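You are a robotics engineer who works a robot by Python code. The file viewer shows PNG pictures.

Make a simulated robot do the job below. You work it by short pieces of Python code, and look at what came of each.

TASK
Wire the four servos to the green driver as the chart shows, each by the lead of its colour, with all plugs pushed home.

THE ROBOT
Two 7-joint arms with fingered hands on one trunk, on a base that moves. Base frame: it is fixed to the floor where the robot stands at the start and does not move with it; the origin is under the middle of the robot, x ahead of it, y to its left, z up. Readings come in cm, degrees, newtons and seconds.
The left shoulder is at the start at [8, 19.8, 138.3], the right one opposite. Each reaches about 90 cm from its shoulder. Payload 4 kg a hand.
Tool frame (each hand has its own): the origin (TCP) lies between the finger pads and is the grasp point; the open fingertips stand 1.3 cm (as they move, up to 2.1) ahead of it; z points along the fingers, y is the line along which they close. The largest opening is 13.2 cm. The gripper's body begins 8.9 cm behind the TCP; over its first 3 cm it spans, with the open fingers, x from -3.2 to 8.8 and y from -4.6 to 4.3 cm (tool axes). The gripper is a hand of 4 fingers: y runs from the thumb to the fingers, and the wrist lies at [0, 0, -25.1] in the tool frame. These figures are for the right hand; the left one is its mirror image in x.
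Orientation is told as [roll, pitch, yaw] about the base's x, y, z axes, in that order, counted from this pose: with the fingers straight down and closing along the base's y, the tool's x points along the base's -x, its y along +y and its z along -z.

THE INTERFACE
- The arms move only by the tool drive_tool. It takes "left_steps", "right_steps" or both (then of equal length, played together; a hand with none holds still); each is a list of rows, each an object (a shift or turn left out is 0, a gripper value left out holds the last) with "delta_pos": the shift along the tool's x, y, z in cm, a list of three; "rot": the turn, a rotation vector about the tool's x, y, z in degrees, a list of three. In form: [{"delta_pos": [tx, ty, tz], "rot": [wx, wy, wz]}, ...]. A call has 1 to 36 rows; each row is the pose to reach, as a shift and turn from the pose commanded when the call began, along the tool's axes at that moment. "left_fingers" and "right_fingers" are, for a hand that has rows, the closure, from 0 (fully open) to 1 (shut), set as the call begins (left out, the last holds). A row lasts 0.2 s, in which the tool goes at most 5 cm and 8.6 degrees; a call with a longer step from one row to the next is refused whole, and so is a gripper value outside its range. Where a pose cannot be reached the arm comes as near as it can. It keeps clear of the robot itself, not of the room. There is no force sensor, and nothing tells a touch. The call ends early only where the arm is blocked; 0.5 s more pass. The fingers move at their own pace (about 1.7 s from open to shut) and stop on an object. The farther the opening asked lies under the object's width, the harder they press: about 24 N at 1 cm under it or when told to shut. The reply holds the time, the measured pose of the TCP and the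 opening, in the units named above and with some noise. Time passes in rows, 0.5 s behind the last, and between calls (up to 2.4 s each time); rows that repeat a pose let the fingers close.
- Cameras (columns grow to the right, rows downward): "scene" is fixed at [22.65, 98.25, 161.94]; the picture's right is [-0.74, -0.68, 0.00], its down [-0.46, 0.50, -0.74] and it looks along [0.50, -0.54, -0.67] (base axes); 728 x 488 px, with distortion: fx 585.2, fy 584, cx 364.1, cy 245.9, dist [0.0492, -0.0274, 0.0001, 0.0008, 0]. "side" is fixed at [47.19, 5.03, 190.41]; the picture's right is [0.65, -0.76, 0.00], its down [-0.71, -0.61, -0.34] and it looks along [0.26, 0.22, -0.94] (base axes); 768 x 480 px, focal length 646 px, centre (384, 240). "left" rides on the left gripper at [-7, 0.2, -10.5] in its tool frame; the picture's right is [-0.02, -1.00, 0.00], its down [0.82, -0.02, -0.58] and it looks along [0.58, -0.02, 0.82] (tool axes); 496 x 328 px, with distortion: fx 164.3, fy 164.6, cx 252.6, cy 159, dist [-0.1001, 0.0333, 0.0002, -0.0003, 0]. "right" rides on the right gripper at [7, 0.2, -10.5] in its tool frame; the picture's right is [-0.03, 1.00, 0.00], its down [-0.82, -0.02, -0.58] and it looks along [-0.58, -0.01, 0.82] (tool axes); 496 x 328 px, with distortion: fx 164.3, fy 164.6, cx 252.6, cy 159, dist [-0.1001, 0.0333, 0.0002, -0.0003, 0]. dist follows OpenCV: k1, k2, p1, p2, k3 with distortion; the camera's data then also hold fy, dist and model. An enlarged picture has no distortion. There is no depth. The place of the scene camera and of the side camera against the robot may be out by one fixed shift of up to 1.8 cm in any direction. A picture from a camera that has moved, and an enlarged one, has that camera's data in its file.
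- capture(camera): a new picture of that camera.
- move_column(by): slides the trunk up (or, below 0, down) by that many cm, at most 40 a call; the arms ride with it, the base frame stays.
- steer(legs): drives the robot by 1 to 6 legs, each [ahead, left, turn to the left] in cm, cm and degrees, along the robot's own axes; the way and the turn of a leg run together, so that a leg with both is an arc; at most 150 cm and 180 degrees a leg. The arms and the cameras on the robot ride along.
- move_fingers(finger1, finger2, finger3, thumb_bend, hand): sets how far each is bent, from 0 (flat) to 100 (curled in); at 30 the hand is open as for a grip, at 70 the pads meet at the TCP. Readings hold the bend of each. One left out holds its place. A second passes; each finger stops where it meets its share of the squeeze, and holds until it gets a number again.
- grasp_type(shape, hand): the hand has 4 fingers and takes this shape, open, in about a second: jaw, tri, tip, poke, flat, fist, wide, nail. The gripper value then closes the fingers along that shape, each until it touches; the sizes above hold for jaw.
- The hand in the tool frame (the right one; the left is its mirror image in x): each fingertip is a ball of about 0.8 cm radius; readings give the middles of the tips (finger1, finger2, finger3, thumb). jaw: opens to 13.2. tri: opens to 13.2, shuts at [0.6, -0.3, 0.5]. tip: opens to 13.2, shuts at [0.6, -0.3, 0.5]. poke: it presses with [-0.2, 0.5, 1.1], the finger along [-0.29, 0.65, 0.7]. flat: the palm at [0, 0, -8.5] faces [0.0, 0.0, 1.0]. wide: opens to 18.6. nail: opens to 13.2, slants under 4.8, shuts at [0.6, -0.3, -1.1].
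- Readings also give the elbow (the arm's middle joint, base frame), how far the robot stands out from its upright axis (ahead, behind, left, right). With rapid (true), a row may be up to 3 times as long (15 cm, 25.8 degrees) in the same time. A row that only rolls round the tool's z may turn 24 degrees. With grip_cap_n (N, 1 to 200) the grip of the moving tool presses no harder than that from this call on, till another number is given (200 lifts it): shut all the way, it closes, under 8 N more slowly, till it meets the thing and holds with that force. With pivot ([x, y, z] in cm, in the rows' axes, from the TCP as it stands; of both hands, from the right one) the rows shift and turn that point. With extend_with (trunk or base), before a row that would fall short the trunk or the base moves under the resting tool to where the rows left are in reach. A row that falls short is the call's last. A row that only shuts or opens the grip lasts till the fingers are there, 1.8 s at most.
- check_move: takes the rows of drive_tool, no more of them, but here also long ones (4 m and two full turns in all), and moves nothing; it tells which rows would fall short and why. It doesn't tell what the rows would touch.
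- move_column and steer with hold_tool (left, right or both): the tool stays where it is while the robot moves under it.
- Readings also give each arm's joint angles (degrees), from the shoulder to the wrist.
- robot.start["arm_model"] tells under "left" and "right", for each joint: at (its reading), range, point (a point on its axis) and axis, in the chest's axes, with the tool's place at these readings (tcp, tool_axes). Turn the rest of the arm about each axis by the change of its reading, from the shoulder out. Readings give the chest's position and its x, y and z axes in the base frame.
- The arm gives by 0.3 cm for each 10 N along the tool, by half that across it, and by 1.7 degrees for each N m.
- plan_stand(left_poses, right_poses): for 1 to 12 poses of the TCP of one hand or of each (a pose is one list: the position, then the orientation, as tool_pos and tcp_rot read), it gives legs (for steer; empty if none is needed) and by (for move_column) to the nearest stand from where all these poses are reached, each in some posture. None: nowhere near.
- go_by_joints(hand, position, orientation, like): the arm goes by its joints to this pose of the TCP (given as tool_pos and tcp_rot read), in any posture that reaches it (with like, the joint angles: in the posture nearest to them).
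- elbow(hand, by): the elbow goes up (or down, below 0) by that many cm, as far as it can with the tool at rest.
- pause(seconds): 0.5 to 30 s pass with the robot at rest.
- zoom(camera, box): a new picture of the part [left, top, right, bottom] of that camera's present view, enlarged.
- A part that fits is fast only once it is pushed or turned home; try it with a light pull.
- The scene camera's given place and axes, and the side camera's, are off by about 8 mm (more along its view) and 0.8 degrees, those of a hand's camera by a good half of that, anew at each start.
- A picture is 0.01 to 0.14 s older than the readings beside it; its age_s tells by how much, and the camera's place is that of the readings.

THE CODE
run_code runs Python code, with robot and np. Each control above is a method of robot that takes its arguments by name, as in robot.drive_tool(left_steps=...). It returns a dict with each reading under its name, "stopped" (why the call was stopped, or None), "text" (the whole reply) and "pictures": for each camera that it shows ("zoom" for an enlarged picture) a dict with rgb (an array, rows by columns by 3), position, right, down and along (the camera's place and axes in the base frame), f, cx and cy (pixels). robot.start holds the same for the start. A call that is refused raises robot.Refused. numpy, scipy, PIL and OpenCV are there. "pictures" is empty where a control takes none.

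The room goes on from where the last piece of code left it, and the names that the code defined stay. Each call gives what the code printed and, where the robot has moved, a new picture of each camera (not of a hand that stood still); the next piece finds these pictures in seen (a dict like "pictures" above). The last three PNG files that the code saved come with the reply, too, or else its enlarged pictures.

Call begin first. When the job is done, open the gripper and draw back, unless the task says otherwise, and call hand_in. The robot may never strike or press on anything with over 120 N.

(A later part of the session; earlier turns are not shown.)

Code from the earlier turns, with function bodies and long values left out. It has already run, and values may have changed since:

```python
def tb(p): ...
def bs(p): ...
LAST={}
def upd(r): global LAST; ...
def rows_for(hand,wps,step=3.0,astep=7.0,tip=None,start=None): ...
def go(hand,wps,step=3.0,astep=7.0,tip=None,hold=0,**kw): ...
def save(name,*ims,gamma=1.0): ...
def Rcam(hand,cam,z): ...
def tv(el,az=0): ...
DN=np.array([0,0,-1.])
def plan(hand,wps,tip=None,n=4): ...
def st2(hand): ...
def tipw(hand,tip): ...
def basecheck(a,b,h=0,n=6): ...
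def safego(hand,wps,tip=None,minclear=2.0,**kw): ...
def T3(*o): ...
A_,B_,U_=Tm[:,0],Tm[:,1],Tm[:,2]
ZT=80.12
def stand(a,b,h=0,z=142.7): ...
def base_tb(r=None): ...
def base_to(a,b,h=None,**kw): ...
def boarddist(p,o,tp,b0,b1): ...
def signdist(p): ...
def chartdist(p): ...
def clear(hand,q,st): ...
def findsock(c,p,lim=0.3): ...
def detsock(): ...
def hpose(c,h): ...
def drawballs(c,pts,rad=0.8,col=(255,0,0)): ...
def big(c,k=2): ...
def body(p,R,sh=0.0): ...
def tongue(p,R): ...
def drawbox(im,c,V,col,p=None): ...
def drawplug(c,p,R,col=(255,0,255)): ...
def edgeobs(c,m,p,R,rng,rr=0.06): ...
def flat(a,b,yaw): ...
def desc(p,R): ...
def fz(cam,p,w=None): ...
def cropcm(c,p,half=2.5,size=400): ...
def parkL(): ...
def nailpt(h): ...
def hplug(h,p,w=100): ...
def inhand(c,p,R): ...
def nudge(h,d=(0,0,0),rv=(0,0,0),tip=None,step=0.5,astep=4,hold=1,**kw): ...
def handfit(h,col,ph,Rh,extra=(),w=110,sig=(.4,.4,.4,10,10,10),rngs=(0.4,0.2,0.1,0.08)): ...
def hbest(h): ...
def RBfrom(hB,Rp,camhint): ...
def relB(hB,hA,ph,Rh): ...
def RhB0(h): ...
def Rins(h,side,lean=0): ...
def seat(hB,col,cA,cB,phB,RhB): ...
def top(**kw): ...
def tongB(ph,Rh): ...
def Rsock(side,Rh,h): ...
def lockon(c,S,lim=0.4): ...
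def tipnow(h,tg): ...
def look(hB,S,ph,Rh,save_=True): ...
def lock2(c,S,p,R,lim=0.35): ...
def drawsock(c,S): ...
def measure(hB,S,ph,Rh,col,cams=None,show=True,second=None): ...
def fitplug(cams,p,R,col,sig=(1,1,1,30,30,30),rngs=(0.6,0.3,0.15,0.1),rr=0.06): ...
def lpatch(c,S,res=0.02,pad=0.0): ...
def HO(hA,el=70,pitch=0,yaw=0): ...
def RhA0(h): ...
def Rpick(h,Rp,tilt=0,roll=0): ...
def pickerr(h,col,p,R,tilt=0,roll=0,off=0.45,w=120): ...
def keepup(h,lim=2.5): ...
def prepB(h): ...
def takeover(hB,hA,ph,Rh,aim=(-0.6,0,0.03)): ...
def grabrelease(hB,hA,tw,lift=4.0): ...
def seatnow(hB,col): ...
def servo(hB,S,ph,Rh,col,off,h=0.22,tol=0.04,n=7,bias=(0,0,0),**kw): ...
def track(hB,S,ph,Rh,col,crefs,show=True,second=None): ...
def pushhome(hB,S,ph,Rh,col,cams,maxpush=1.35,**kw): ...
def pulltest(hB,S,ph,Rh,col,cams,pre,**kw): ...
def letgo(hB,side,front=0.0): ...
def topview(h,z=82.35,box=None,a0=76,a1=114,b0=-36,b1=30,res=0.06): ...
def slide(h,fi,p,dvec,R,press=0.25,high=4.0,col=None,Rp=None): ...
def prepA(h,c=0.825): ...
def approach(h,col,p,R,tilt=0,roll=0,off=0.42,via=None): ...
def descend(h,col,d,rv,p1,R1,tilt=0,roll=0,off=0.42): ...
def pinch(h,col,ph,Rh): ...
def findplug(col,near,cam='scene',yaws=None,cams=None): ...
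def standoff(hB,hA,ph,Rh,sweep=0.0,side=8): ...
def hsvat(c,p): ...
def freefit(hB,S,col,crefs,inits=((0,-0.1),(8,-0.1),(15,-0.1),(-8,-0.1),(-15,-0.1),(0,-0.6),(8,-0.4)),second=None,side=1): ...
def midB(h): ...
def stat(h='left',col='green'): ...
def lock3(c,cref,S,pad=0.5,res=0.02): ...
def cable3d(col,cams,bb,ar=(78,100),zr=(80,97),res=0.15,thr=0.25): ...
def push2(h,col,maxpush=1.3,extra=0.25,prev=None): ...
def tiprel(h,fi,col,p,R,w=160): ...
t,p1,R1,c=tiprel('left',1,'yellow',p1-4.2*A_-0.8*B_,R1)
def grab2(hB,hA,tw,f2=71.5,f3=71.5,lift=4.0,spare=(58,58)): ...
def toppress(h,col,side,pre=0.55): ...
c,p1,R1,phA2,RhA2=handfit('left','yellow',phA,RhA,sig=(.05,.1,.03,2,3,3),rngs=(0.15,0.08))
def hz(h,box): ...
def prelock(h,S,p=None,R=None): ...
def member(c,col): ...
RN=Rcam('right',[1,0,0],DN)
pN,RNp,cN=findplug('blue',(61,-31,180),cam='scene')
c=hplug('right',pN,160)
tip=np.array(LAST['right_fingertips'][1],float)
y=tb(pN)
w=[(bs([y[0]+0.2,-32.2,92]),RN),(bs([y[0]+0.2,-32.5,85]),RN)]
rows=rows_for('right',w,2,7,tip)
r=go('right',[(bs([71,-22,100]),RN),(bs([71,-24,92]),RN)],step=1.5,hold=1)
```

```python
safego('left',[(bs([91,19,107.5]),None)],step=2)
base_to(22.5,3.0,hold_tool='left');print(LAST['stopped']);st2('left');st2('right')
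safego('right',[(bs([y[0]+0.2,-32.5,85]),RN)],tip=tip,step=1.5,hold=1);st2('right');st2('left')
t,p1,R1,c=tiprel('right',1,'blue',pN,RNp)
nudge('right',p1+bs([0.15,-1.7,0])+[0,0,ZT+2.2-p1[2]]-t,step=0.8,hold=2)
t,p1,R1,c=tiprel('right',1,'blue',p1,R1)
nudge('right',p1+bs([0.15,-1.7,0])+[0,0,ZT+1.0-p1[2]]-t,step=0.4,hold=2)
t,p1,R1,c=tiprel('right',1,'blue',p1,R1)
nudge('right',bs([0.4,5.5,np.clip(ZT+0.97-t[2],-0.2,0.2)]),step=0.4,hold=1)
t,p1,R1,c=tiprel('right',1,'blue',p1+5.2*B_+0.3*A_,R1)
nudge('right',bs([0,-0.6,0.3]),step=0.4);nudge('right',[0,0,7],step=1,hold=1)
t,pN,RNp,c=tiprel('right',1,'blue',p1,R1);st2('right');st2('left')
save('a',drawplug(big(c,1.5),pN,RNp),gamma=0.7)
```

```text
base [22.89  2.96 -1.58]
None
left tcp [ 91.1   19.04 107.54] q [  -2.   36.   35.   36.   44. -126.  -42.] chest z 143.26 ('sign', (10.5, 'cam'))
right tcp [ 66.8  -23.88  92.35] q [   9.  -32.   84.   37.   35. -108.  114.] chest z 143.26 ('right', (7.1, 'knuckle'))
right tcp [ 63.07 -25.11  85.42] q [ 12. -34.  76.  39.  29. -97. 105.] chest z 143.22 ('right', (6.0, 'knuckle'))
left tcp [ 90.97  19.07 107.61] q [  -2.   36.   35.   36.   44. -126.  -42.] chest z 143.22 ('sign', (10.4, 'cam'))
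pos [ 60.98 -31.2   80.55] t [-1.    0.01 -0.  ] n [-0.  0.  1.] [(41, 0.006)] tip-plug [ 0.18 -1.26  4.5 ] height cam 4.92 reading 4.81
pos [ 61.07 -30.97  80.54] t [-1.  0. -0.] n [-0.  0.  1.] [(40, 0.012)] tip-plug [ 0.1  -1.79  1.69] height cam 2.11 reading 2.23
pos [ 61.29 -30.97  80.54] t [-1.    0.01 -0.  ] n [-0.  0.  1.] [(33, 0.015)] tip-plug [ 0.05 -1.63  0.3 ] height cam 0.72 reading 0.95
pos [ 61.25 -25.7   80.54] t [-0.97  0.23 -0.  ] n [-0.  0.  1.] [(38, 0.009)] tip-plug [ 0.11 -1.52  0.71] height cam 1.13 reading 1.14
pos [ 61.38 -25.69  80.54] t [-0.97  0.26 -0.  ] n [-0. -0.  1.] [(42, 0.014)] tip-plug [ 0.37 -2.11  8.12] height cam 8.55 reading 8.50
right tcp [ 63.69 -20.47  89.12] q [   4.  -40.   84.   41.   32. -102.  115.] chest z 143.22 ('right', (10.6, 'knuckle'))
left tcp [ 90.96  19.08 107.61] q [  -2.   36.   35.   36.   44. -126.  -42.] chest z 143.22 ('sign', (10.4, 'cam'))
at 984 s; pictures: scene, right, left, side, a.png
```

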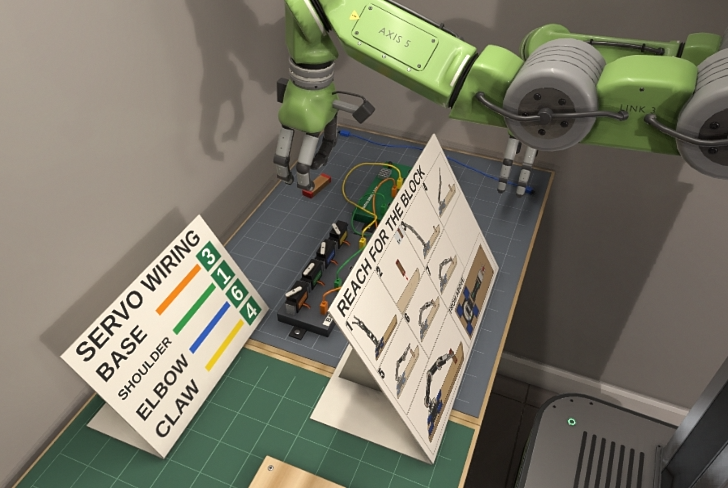

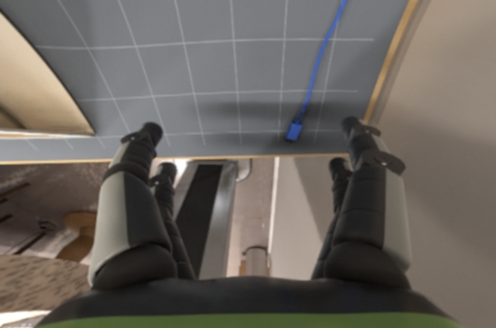

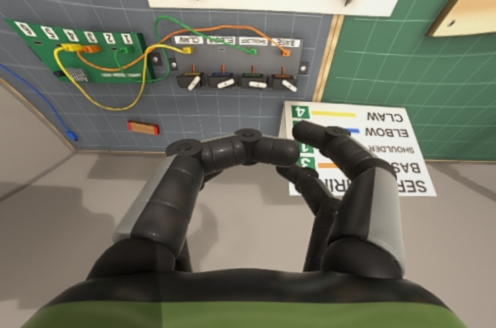

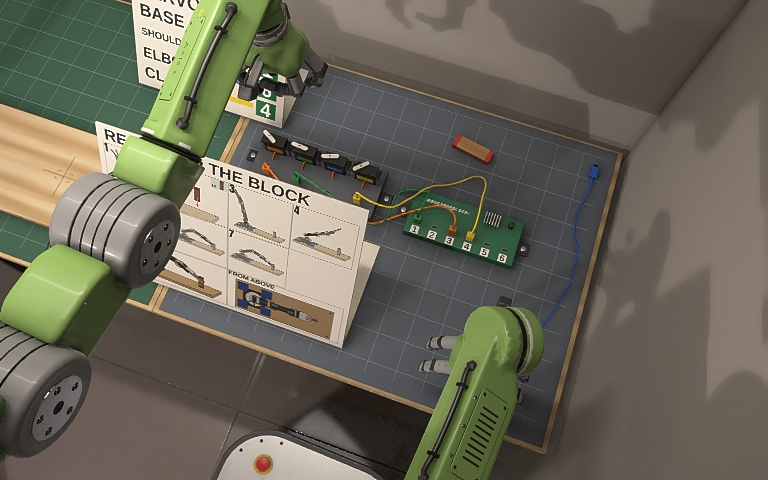

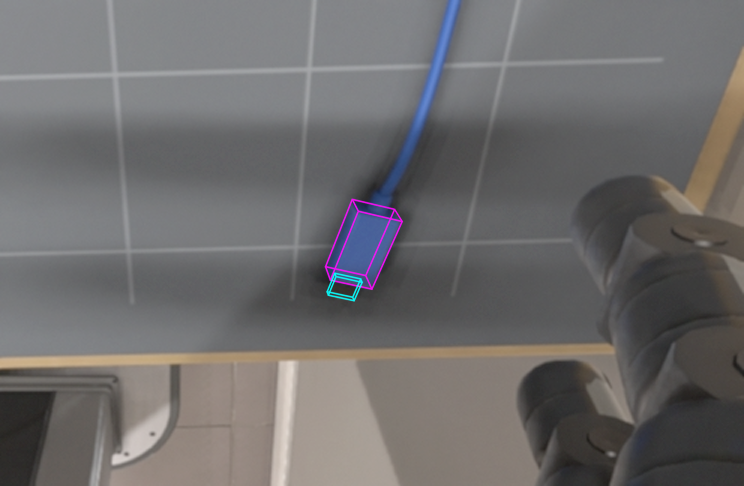

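```python
prepA('right');TILT=4
RP=Rpick('right',RNp,TILT,0);tgt=pN+0.42*RNp[:,0];tgt[2]=ZT
safego('right',[(tgt+[0,0,6.5],RP),(tgt+[0,0,3.0],RP)],tip=nailpt('right'),hold=1,step=1.5);st2('right')
d,rv,c,p1,R1=pickerr('right','blue',pN,RNp,TILT,0,0.42)
save('a',drawplug(big(c,1.5),p1,R1),gamma=0.7)
```

```text
2.21
STOPPED: stopped in row 3 (right hand): the arm was blocked (arm near the robot's body); the commanded pose is now the measured one
Traceback (most recent call last):
  File "code179", line 3, in <module>
    safego('right',[(tgt+[0,0,6.5],RP),(tgt+[0,0,3.0],RP)],tip=nailpt('right'),hold=1,step=1.5);st2('right')
    ~~~~~~^^^^^^^^^^^^^^^^^^^^^^^^^^^^^^^^^^^^^^^^^^^^^^^^^^^^^^^^^^^^^^^^^^^^^^^^^^^^^^^^^^^^^
  File "code28", line 27, in safego
    if r['stopped']: raise RuntimeError(r['stopped'])
                     ^^^^^^^^^^^^^^^^^^^^^^^^^^^^^^^^
RuntimeError: stopped in row 3 (right hand): the arm was blocked (arm near the robot's body); the commanded pose is now the measured one
at 990 s; pictures: scene, right, side
```

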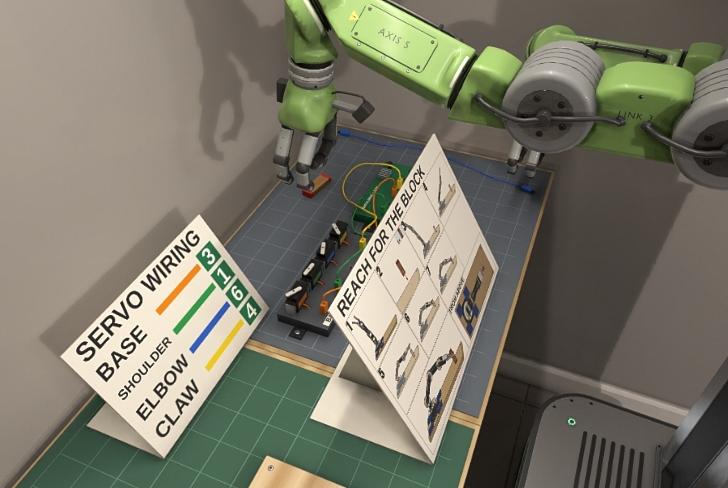

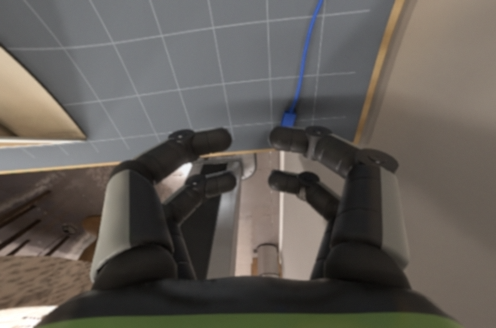

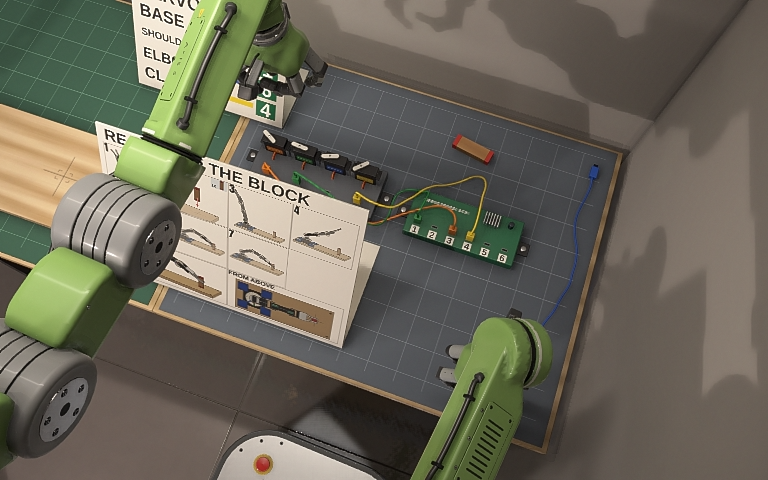

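```python
st2('right');print(tb(LAST['right_elbow']),base_tb())
r=go('right',[(tipw('right',[0,0,0])+bs([3,0,0]),None)],step=1,hold=1);print(r['stopped']);st2('right')
wl=[(bs([88,19,116]),Rcam('left',[-1,0,0.6],tv(60)))]
plan('left',wl)
safego('left',wl,step=2);st2('left')
print(basecheck(15,3,-1.6))
```

```text
right tcp [ 62.64 -21.69  88.53] q [   7.  -41.   81.   47.   34. -106.  119.] chest z 142.02 ('right', (9.4, 'knuckle'))
[ 32.63 -17.17 119.09] [22.89  2.96 -1.58]
None
right tcp [ 65.54 -21.58  88.8 ] q [   6.  -33.   79.   41.   34. -107.  120.] chest z 142.02 ('right', (9.4, 'knuckle'))
   [  -2.   37.   57.    2.   35. -110.  -51.] 0.0 ('sign', (10.5, 'cam'))
   [  -3.   -7.   95.   27.   29. -102.  -54.] 0.01 ('sign', (10.9, 'cam'))
left tcp [ 87.9   19.07 115.97] q [  -3.    5.   60.   65.   40. -123.  -43.] chest z 141.99 ('sign', (13.2, 'cam'))
basecheck [('sign', (11.4, 'knuckle')), ('right', (9.3, 'knuckle'))]
9.3
at 993 s; pictures: scene, right, left, side
```

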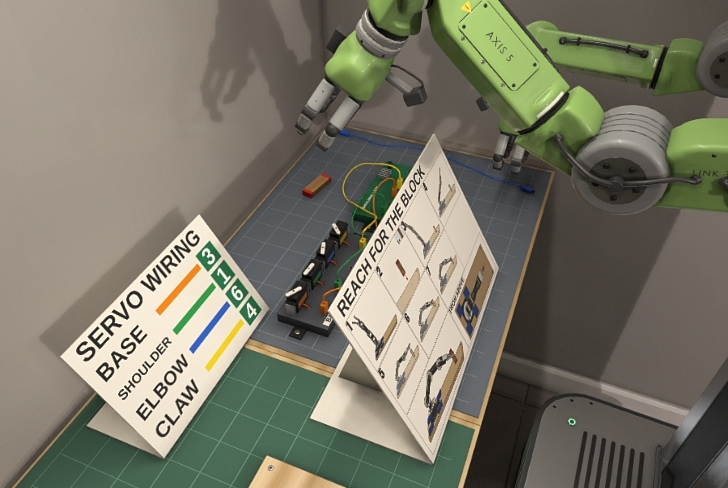

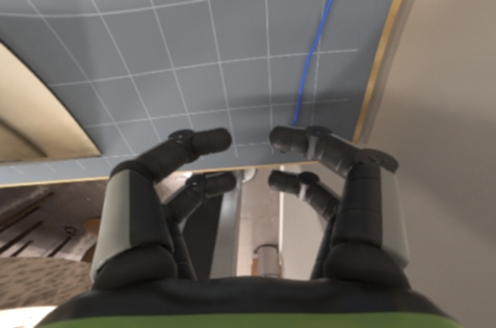

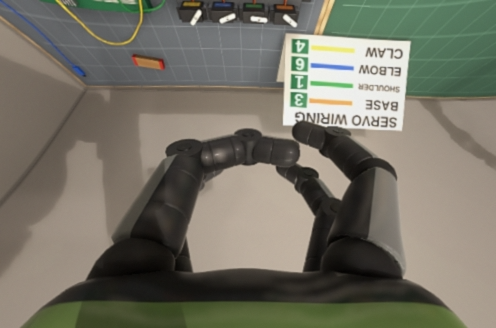

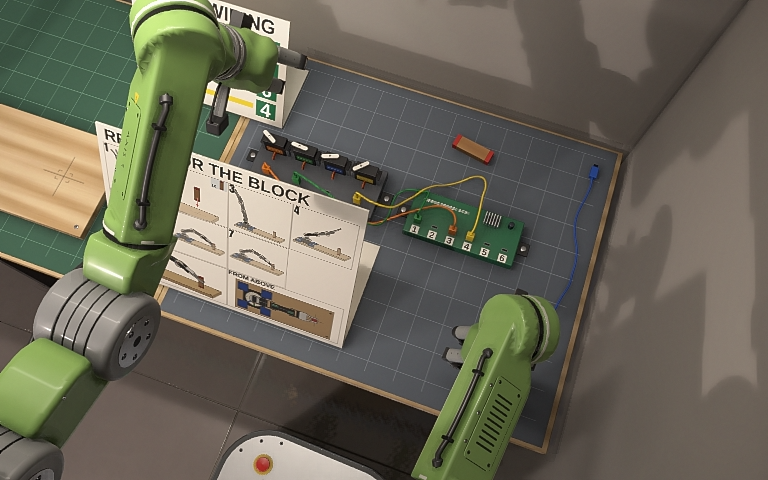

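```python
base_to(14,3.0);print(LAST['stopped']);st2('left');st2('right')
safego('right',[(tgt+[0,0,7.5],RP),(tgt+[0,0,3.0],RP)],tip=nailpt('right'),hold=1,step=1.5);st2('right')
d,rv,c,p1,R1=pickerr('right','blue',pN,RNp,TILT,0,0.42)
save('a',drawplug(big(c,1.5),p1,R1),gamma=0.7)
```

```text
base [13.67  3.28 -1.68]
None
left tcp [ 78.37  19.15 116.23] q [  -3.    5.   60.   65.   40. -123.  -43.] chest z 142.09 ('sign', (11.8, 'knuckle'))
right tcp [ 56.08 -21.38  89.  ] q [   6.  -33.   79.   41.   34. -107.  120.] chest z 142.09 ('right', (9.6, 'knuckle'))
right tcp [ 59.58 -25.27  82.78] q [ 11. -12.  63.  27.  30. -99. 123.] chest z 142.02 ('right', (5.5, 'knuckle'))
plug pos [ 61.29 -25.72  80.54] t [-0.97  0.26 -0.  ] n [-0.  0.  1.] [(42, 0.008)] to go [-0.34  0.03 -2.76] turn [ 0.25 -0.18 -0.1 ] height: cam 2.76 reading 2.76 size 2.69
at 997 s; pictures: scene, right, left, side, a.png
```

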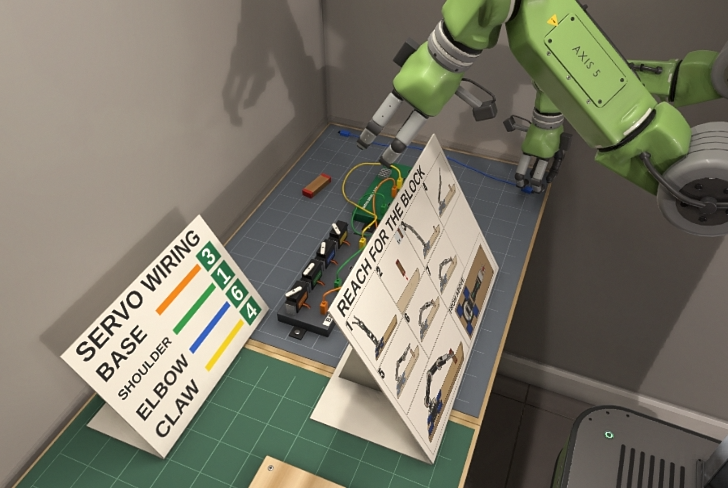

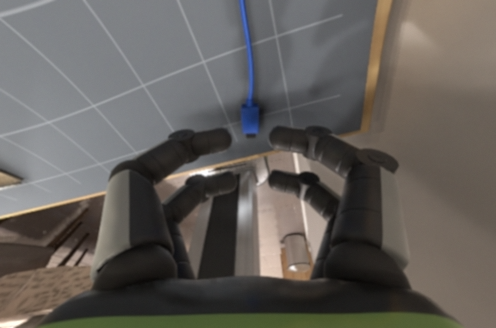

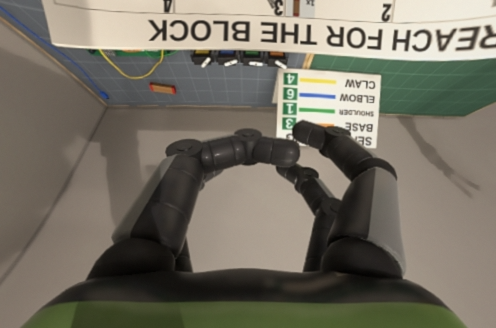

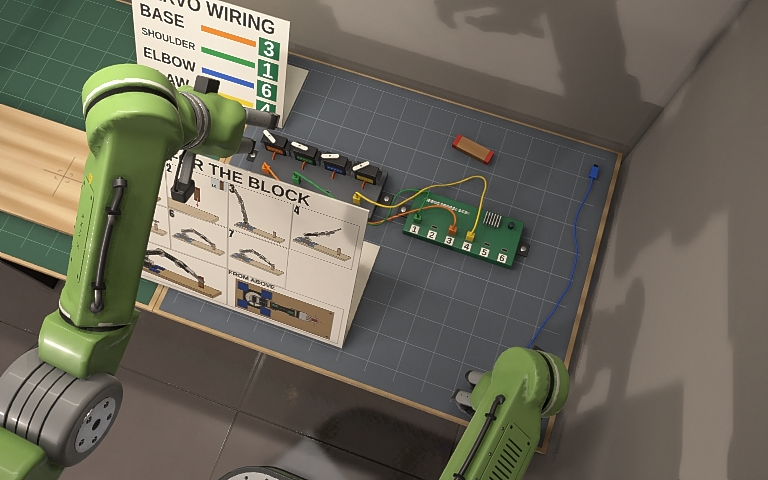

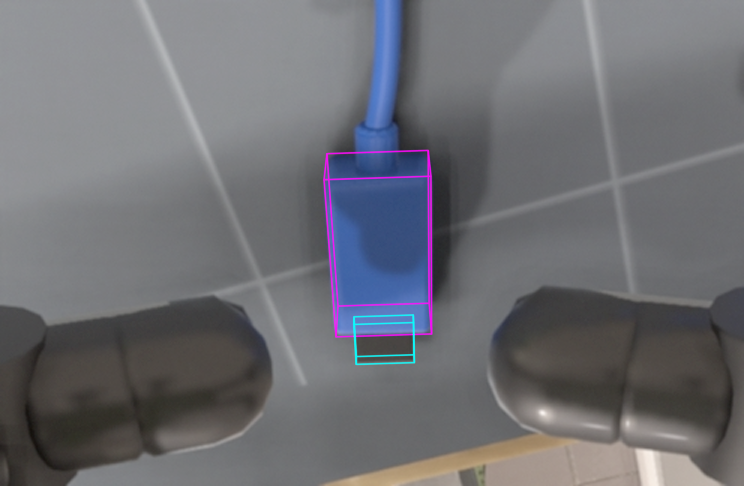

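```python
ph,Rh=descend('right','blue',d,rv,p1,R1,TILT,0);st2('right')
phA,RhA=pinch('right','blue',ph,Rh)
```

```text
plug pos [ 61.32 -25.82  80.54] t [-0.97  0.26 -0.  ] n [-0.  0.  1.] [(41, 0.015)] to go [ 0.01 -0.04 -0.56] turn [ 0.09  0.14 -0.16] height: cam 0.56 reading 0.67 size 0.52
plug pos [ 61.33 -25.72  80.54] t [-0.97  0.26 -0.  ] n [-0.  0.  1.] [(39, 0.011)] to go [-0.18 -0.02 -0.06] turn [ 0.11  0.27 -0.33] height: cam 0.06 reading -0.01 size -0.03
in hand [ 2.03  0.07 -0.61]
right tcp [ 59.51 -25.2   80.  ] q [ 11.  -9.  57.  26.  28. -93. 120.] chest z 142.03 ('right', (5.5, 'knuckle'))
[[1.84, 1.18, -1.07], [-1.83, 0.63, -1.23], [-1.79, -0.56, -1.19], [1.83, -1.37, -1.04]]
right in hand [ 2.09  0.08 -0.6 ] t [-1.    0.    0.06] n [-0.06 -0.02 -1.  ] [(37, 0.008)] | world pos [ 61.34 -25.64  83.31] t [-0.97  0.26  0.01] n [0.02 0.02 1.  ]
at 1003 s; pictures: scene, right, side, a.png
```

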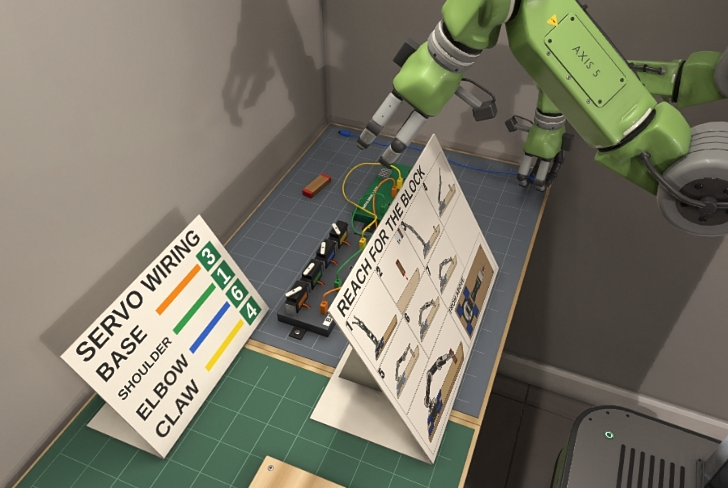

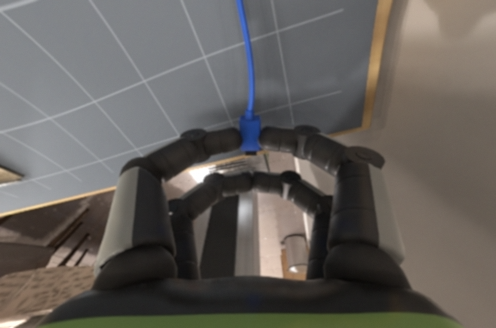

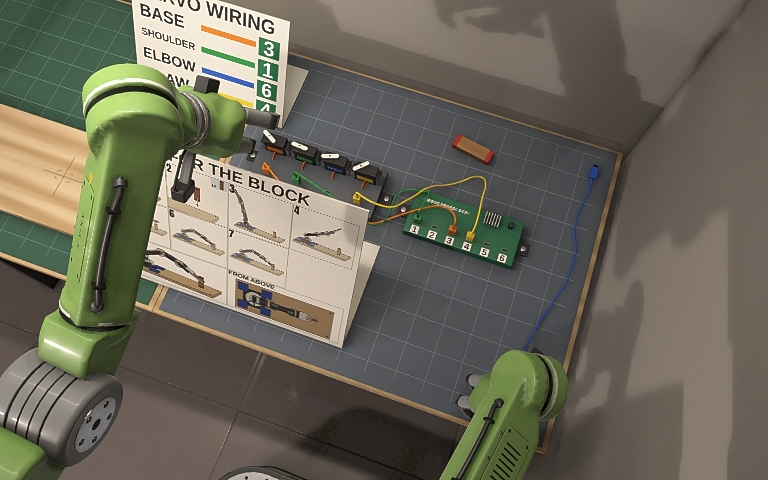

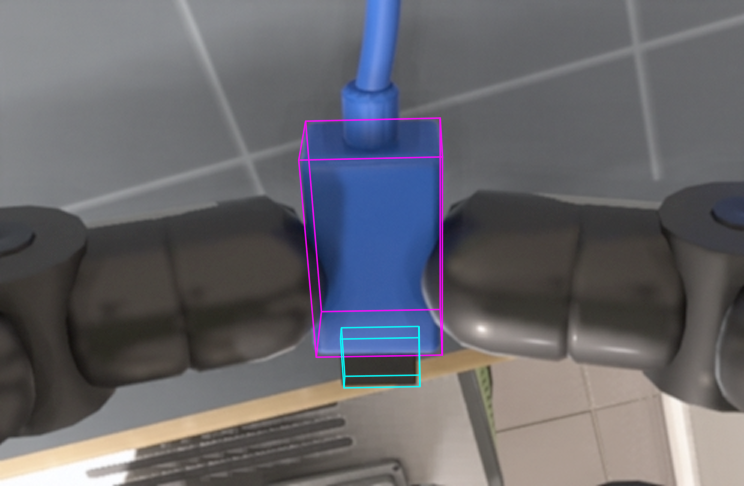

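```python
RU=Rcam('right',[1,0,0],DN)
safego('right',[(bs([64,-24,94]),RU),(bs([66,-23,105]),RU)],tip=phA,step=1.2,hold=1);st2('right')
pF,RF,cF=findplug('blue',(103,-30.5,0),cam='side')
c,p1,R1,phA,RhA=handfit('right','blue',phA,RhA,sig=(.2,.2,.08,5,6,6),rngs=(0.3,0.15,0.08))
save('a',drawplug(cropcm(cF,pF,5,486),pF,RF),drawplug(big(c,1.5),p1,R1),gamma=0.7)
```

```text
right tcp [ 64.1  -22.97 104.27] q [   7.  -15.   91.   30.   50. -135.  132.] chest z 141.48 ('right', (8.0, 'knuckle'))
blue pos [102.17 -30.58  80.55] t [ 0.97 -0.25  0.  ] n [-0. -0.  1.] [(42, 0.008)]
right in hand [ 2.08  0.06 -0.57] t [-1.   -0.01  0.05] n [-0.05 -0.02 -1.  ] [(32, 0.015)] | world pos [ 65.96 -23.24 104.84] t [-1.    0.02 -0.04] n [-0.04  0.02  1.  ]
at 1008 s; pictures: scene, right, side, a.png
```

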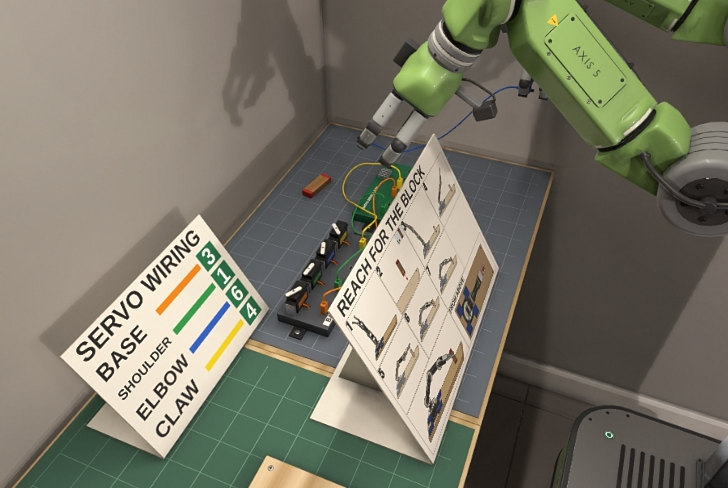

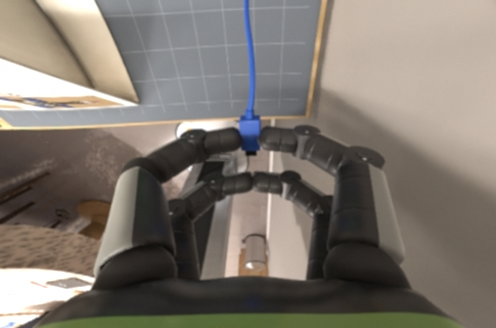

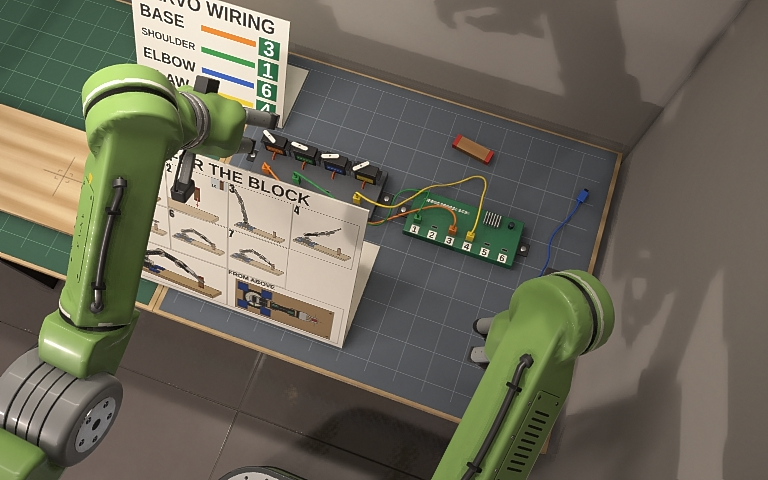

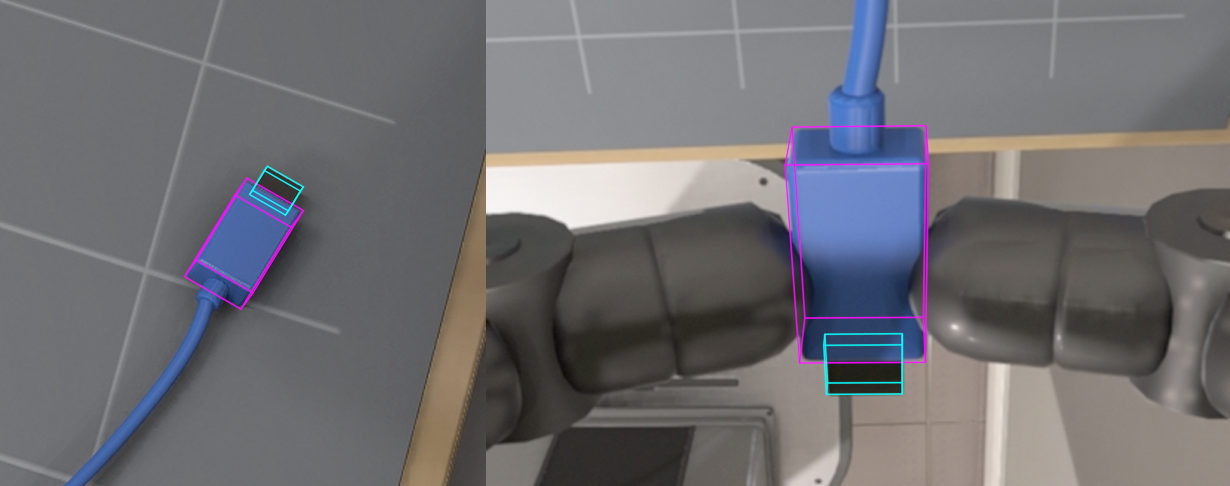

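```python
if basecheck(27,3,-1.7)>3: base_to(27,3.0)
safego('left',[(bs([92.5,20,107]),Rcam('left',[-1,0,0],tv(85)))],step=2);st2('left')
w=[(bs([83,-15,110]),Rcam('right',[1,.1,0],[0,.25,-1]))]
safego('right',w,tip=phA,step=1.5,hold=1);st2('right')
base_to(37,3.0,hold_tool='left');print(LAST['stopped']);st2('left');st2('right')
c1=fz('scene',bs([95,-20,90]),240);save('a',c1['rgb'],gamma=0.8)
```

```text
basecheck [('sign', (11.4, 'knuckle')), ('right', (7.7, 'knuckle'))]
base [27.28  3.08 -1.88]
left tcp [ 92.51  20.1  107.5 ] q [  -1.   25.   51.   34.   48. -132.  -38.] chest z 141.4 ('sign', (11.3, 'cam'))
right tcp [ 80.73 -15.02 109.25] q [   4.   -4.   94.   18.   68. -139.  137.] chest z 140.85 ('right', (10.3, 'wrist'))
base [37.01  2.76 -1.48]
None
left tcp [ 92.36  20.22 107.47] q [  -2.   -6.   78.   44.   57. -144.  -29.] chest z 140.97 ('sign', (11.3, 'cam'))
right tcp [ 90.6  -14.98 109.28] q [   4.   -4.   94.   18.   68. -139.  137.] chest z 140.97 ('right', (10.3, 'wrist'))
at 1018 s; pictures: scene, right, left, side, a.png
```

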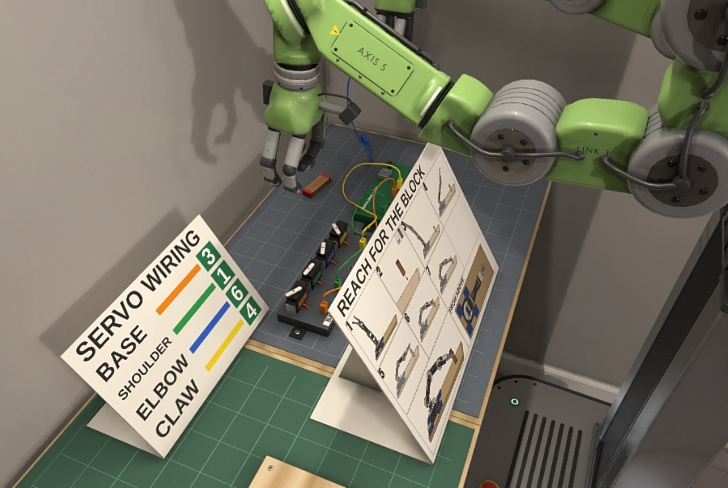

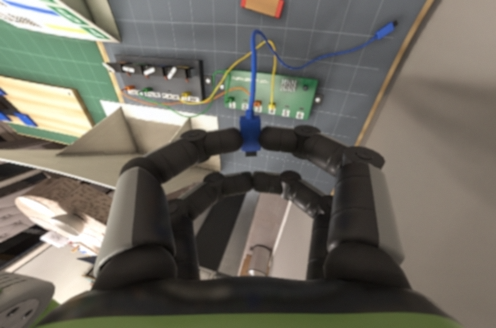

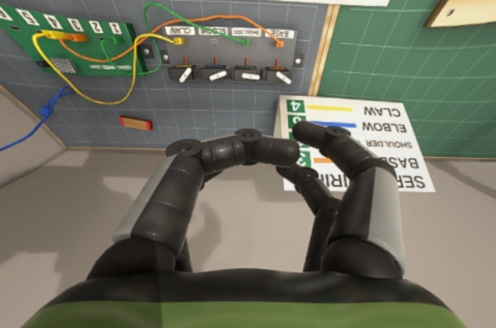

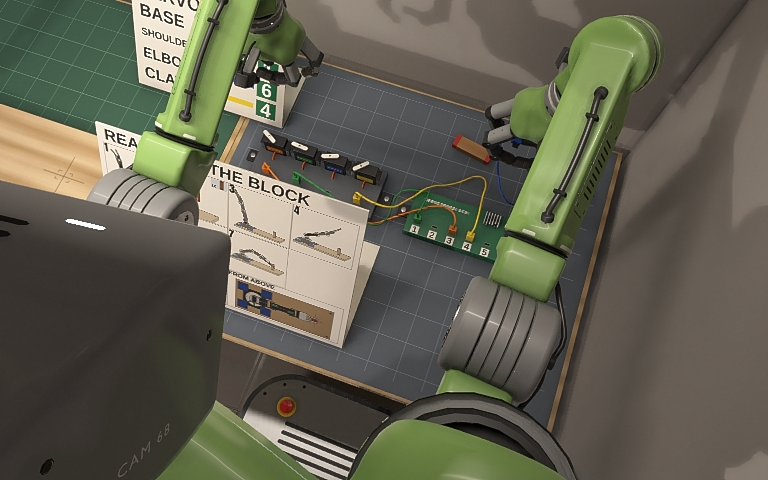

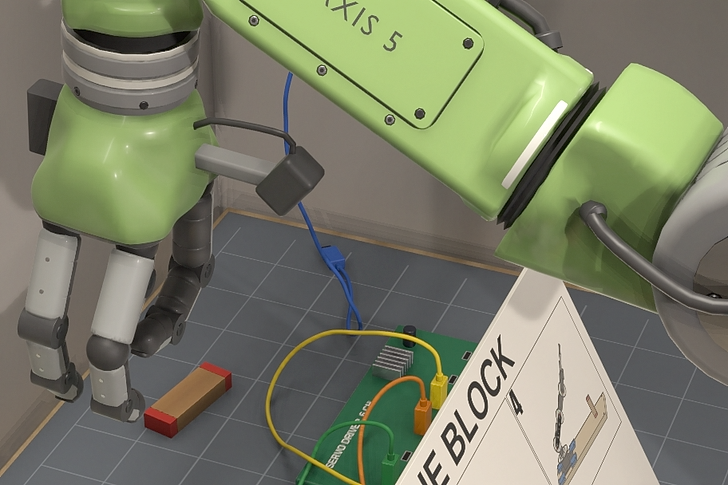

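```python
safego('right',[(bs([95,-8,105]),Rcam('right',[1,0,.2],[0,.7,-.8]))],tip=phA,step=1.5,hold=1);st2('right')
base_to(44,3.0,hold_tool='both');print(LAST['stopped']);top(hold_tool='both');keepup('left',6);st2('left');st2('right')
c,p1,R1,phA,RhA=handfit('right','blue',phA,RhA,sig=(.2,.2,.08,5,6,6),rngs=(0.3,0.15,0.08))
RA=HO('right',70,0,0)@RhA.T;G=bs([94,7,97])
w=[(bs([95,-2,100]),Rcam('right',[1,0,.3],[0,1,-.6])),(G,RA)]
safego('right',w,tip=phA,step=1.5,hold=1);top(hold_tool='both');st2('right');st2('left')
c,p1,R1,phA,RhA=handfit('right','blue',phA,RhA,sig=(.2,.2,.08,5,6,6),rngs=(0.3,0.15,0.08))
save('a',drawplug(big(c,1.5),p1,R1),gamma=0.7);print(LAST['left_fingertips'])
```

```text
right tcp [ 92.82  -7.69 104.42] q [   7.    2.   77.   16.   84. -123.  122.] chest z 140.88 ('right', (7.1, 'wrist'))
base [44.63  3.33 -1.28]
None
chest 142.19
left tcp [ 92.51  20.14 107.49] q [  -3.  -28.   90.   55.   56. -144.  -29.] chest z 142.19 ('sign', (11.3, 'cam'))
right tcp [ 93.09  -7.69 104.4 ] q [   9.  -21.   94.   21.   84. -123.  120.] chest z 142.19 ('right', (7.4, 'wrist'))
right in hand [ 2.03  0.08 -0.53] t [-1.    0.    0.04] n [-0.04 -0.02 -1.  ] [(36, 0.023)] | world pos [ 94.94  -7.87 104.91] t [-0.99 -0.07 -0.12] n [-0.05 -0.64  0.76]
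chest 141.2
right tcp [93.33  7.62 95.09] q [  -0.   16.   29.   11.  124. -112.   22.] chest z 141.2 ('sign', (13.1, 'arm3'))
left tcp [ 92.53  20.16 107.47] q [  -3.  -30.   94.   51.   56. -143.  -29.] chest z 141.2 ('sign', (11.2, 'cam'))
right in hand [ 2.03  0.09 -0.51] t [-1.    0.01  0.02] n [-0.02 -0.02 -1.  ] [(34, 0.014)] | world pos [94.05  7.26 96.8 ] t [-0.33 -0.02 -0.95] n [ 0.01 -1.    0.02]
[[-1.81, -2.04, -2.89], [1.81, 2.99, 0.51], [1.78, -3.01, 0.45], [-1.91, -3.66, -0.05]]
at 1029 s; pictures: scene, right, side, a.png
```

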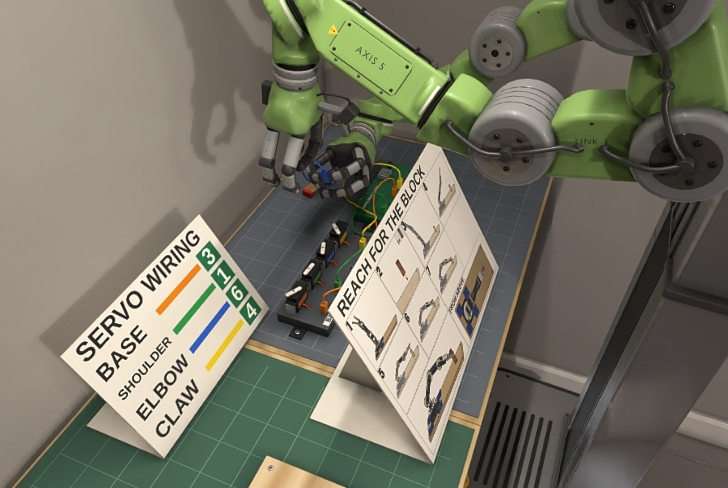

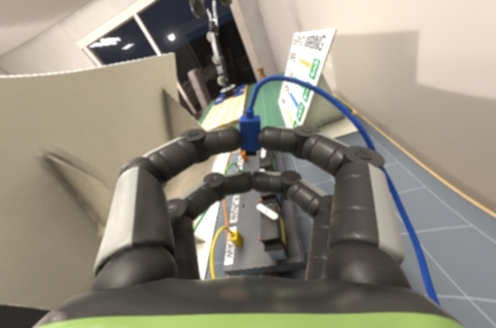

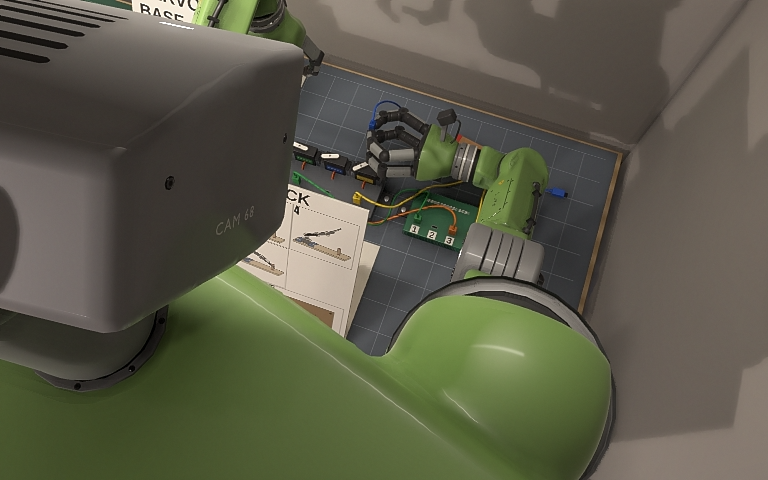

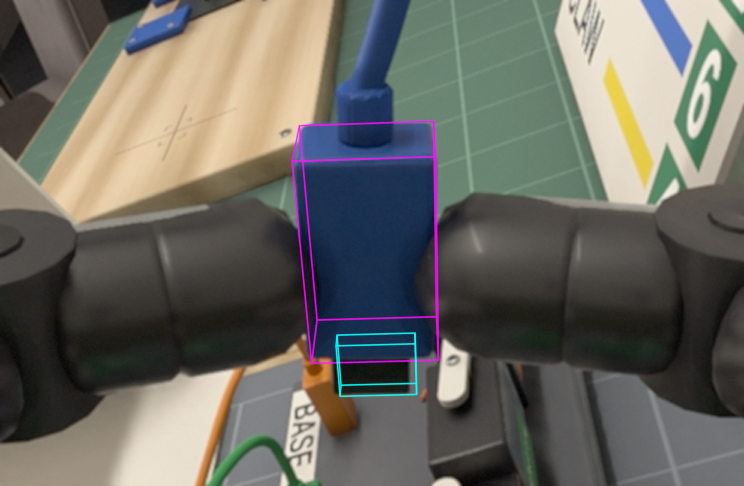

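```python
upd(robot.move_fingers(thumb_bend=35,hand='left'))
tw=standoff('left','right',phA,RhA,sweep=1.5)
Gw,Rp=takeover('left','right',phA,RhA,aim=(-0.55,0,0.05))
c1=hplug('left',Gw-0.5*tw,200);c2=fz('scene',Gw)
save('a',big(c1,1.5)['rgb'],cropcm(c2,Gw,6,486)['rgb'],gamma=0.7)
```

```text
left tcp [ 93.52   7.33 100.37] q [ -16.   10.   70.   15.   68. -148.  -10.] chest z 141.17 ('back', (7.8, 'wrist'))
right tcp [93.31  7.61 95.09] q [  -0.   15.   30.   11.  124. -112.   23.] chest z 141.17 ('sign', (13.2, 'arm3'))
B tip in plug axes (t,w,n) [-2.65  0.11 -0.02] B z [ 1.   -0.01  0.  ] B y [-0. -0.  1.]
B tip in plug axes (t,w,n) [-0.47 -0.1   0.2 ] B z [ 1.   -0.01  0.  ] B y [-0.   -0.01  1.  ]
B tip in plug axes (t,w,n) [-0.5  -0.15  0.05] B z [ 1.   -0.01  0.  ] B y [-0. -0.  1.]
[[-1.81, -2.04, -2.89], [1.88, 1.76, 0.59], [1.85, -1.83, 0.55], [-1.85, -6.45, 0.47]]
at 1038 s; pictures: scene, left, side, a.png
```

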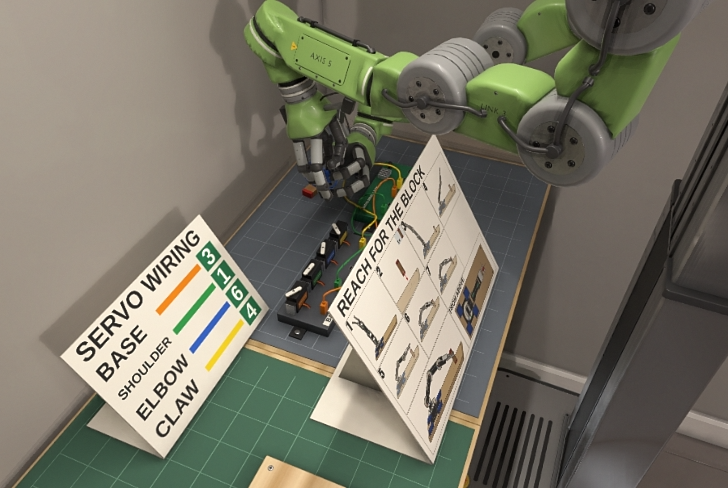

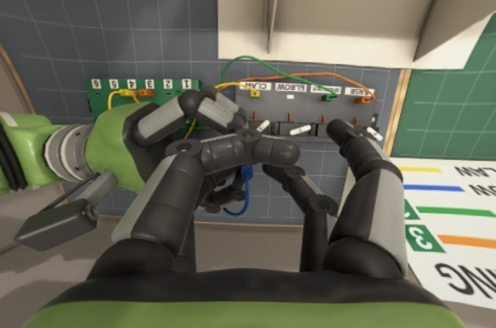

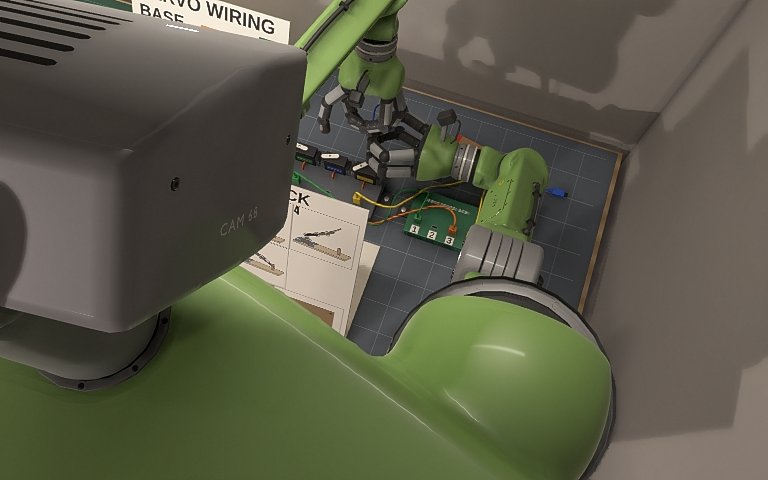

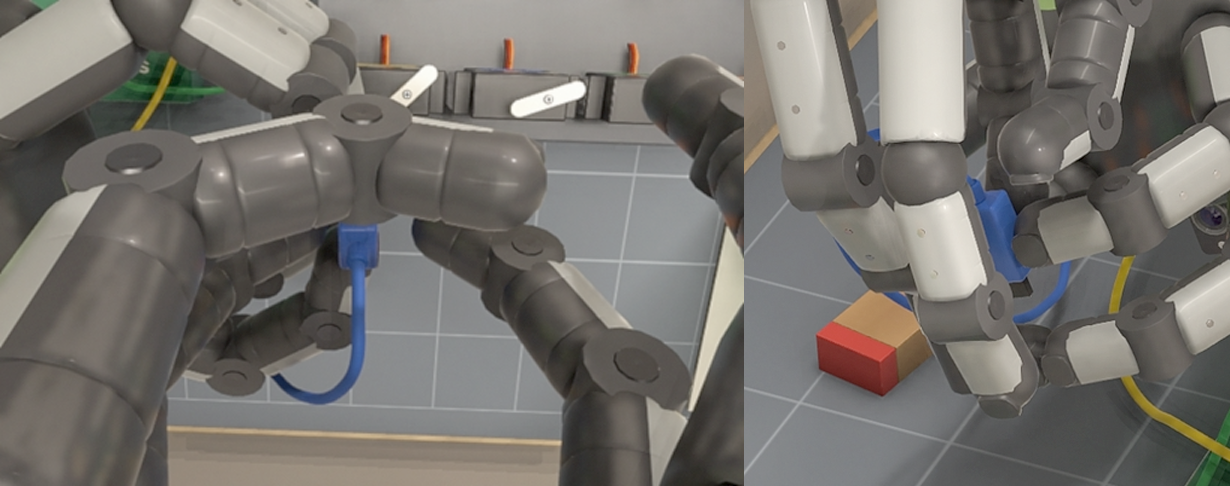

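```python
grab2('left','right',tw,71.5,70,spare=(45,70))
phB,RhB=seatnow('left','blue');print(phB,RhB[:,0])
```

```text
[[-1.81, -2.04, -2.89], [1.85, 1.25, 0.67], [1.79, -0.82, 0.64], [-1.94, -6.62, 0.44]] [[1.84, 1.18, -1.07], [-1.83, 0.63, -1.23], [-1.79, -0.56, -1.19], [1.79, -1.32, -1.05]]
[[1.81, 2.62, -1.17], [-1.76, 2.52, -1.02], [-1.84, -2.63, -1.03], [1.75, -2.69, -1.09]]
[[-1.79, 4.63, 0.54], [1.8, 0.98, 0.71], [1.83, -1.04, 0.65], [-1.88, -0.8, 0.43]] [47.0, 68.0, 69.0, 70.0]
from A [1.79 0.03 1.2 ] [ 0.09  0.04 -0.63] [(11, 0.006)] | from B [ 1.77 -0.01  1.16] [ 1.27  1.51 -0.63] [(32, 0.026)]
[ 1.77 -0.01  1.16] [-0.01 -0.03  1.  ]
at 1047 s; pictures: scene, right, left, side, a.png
```

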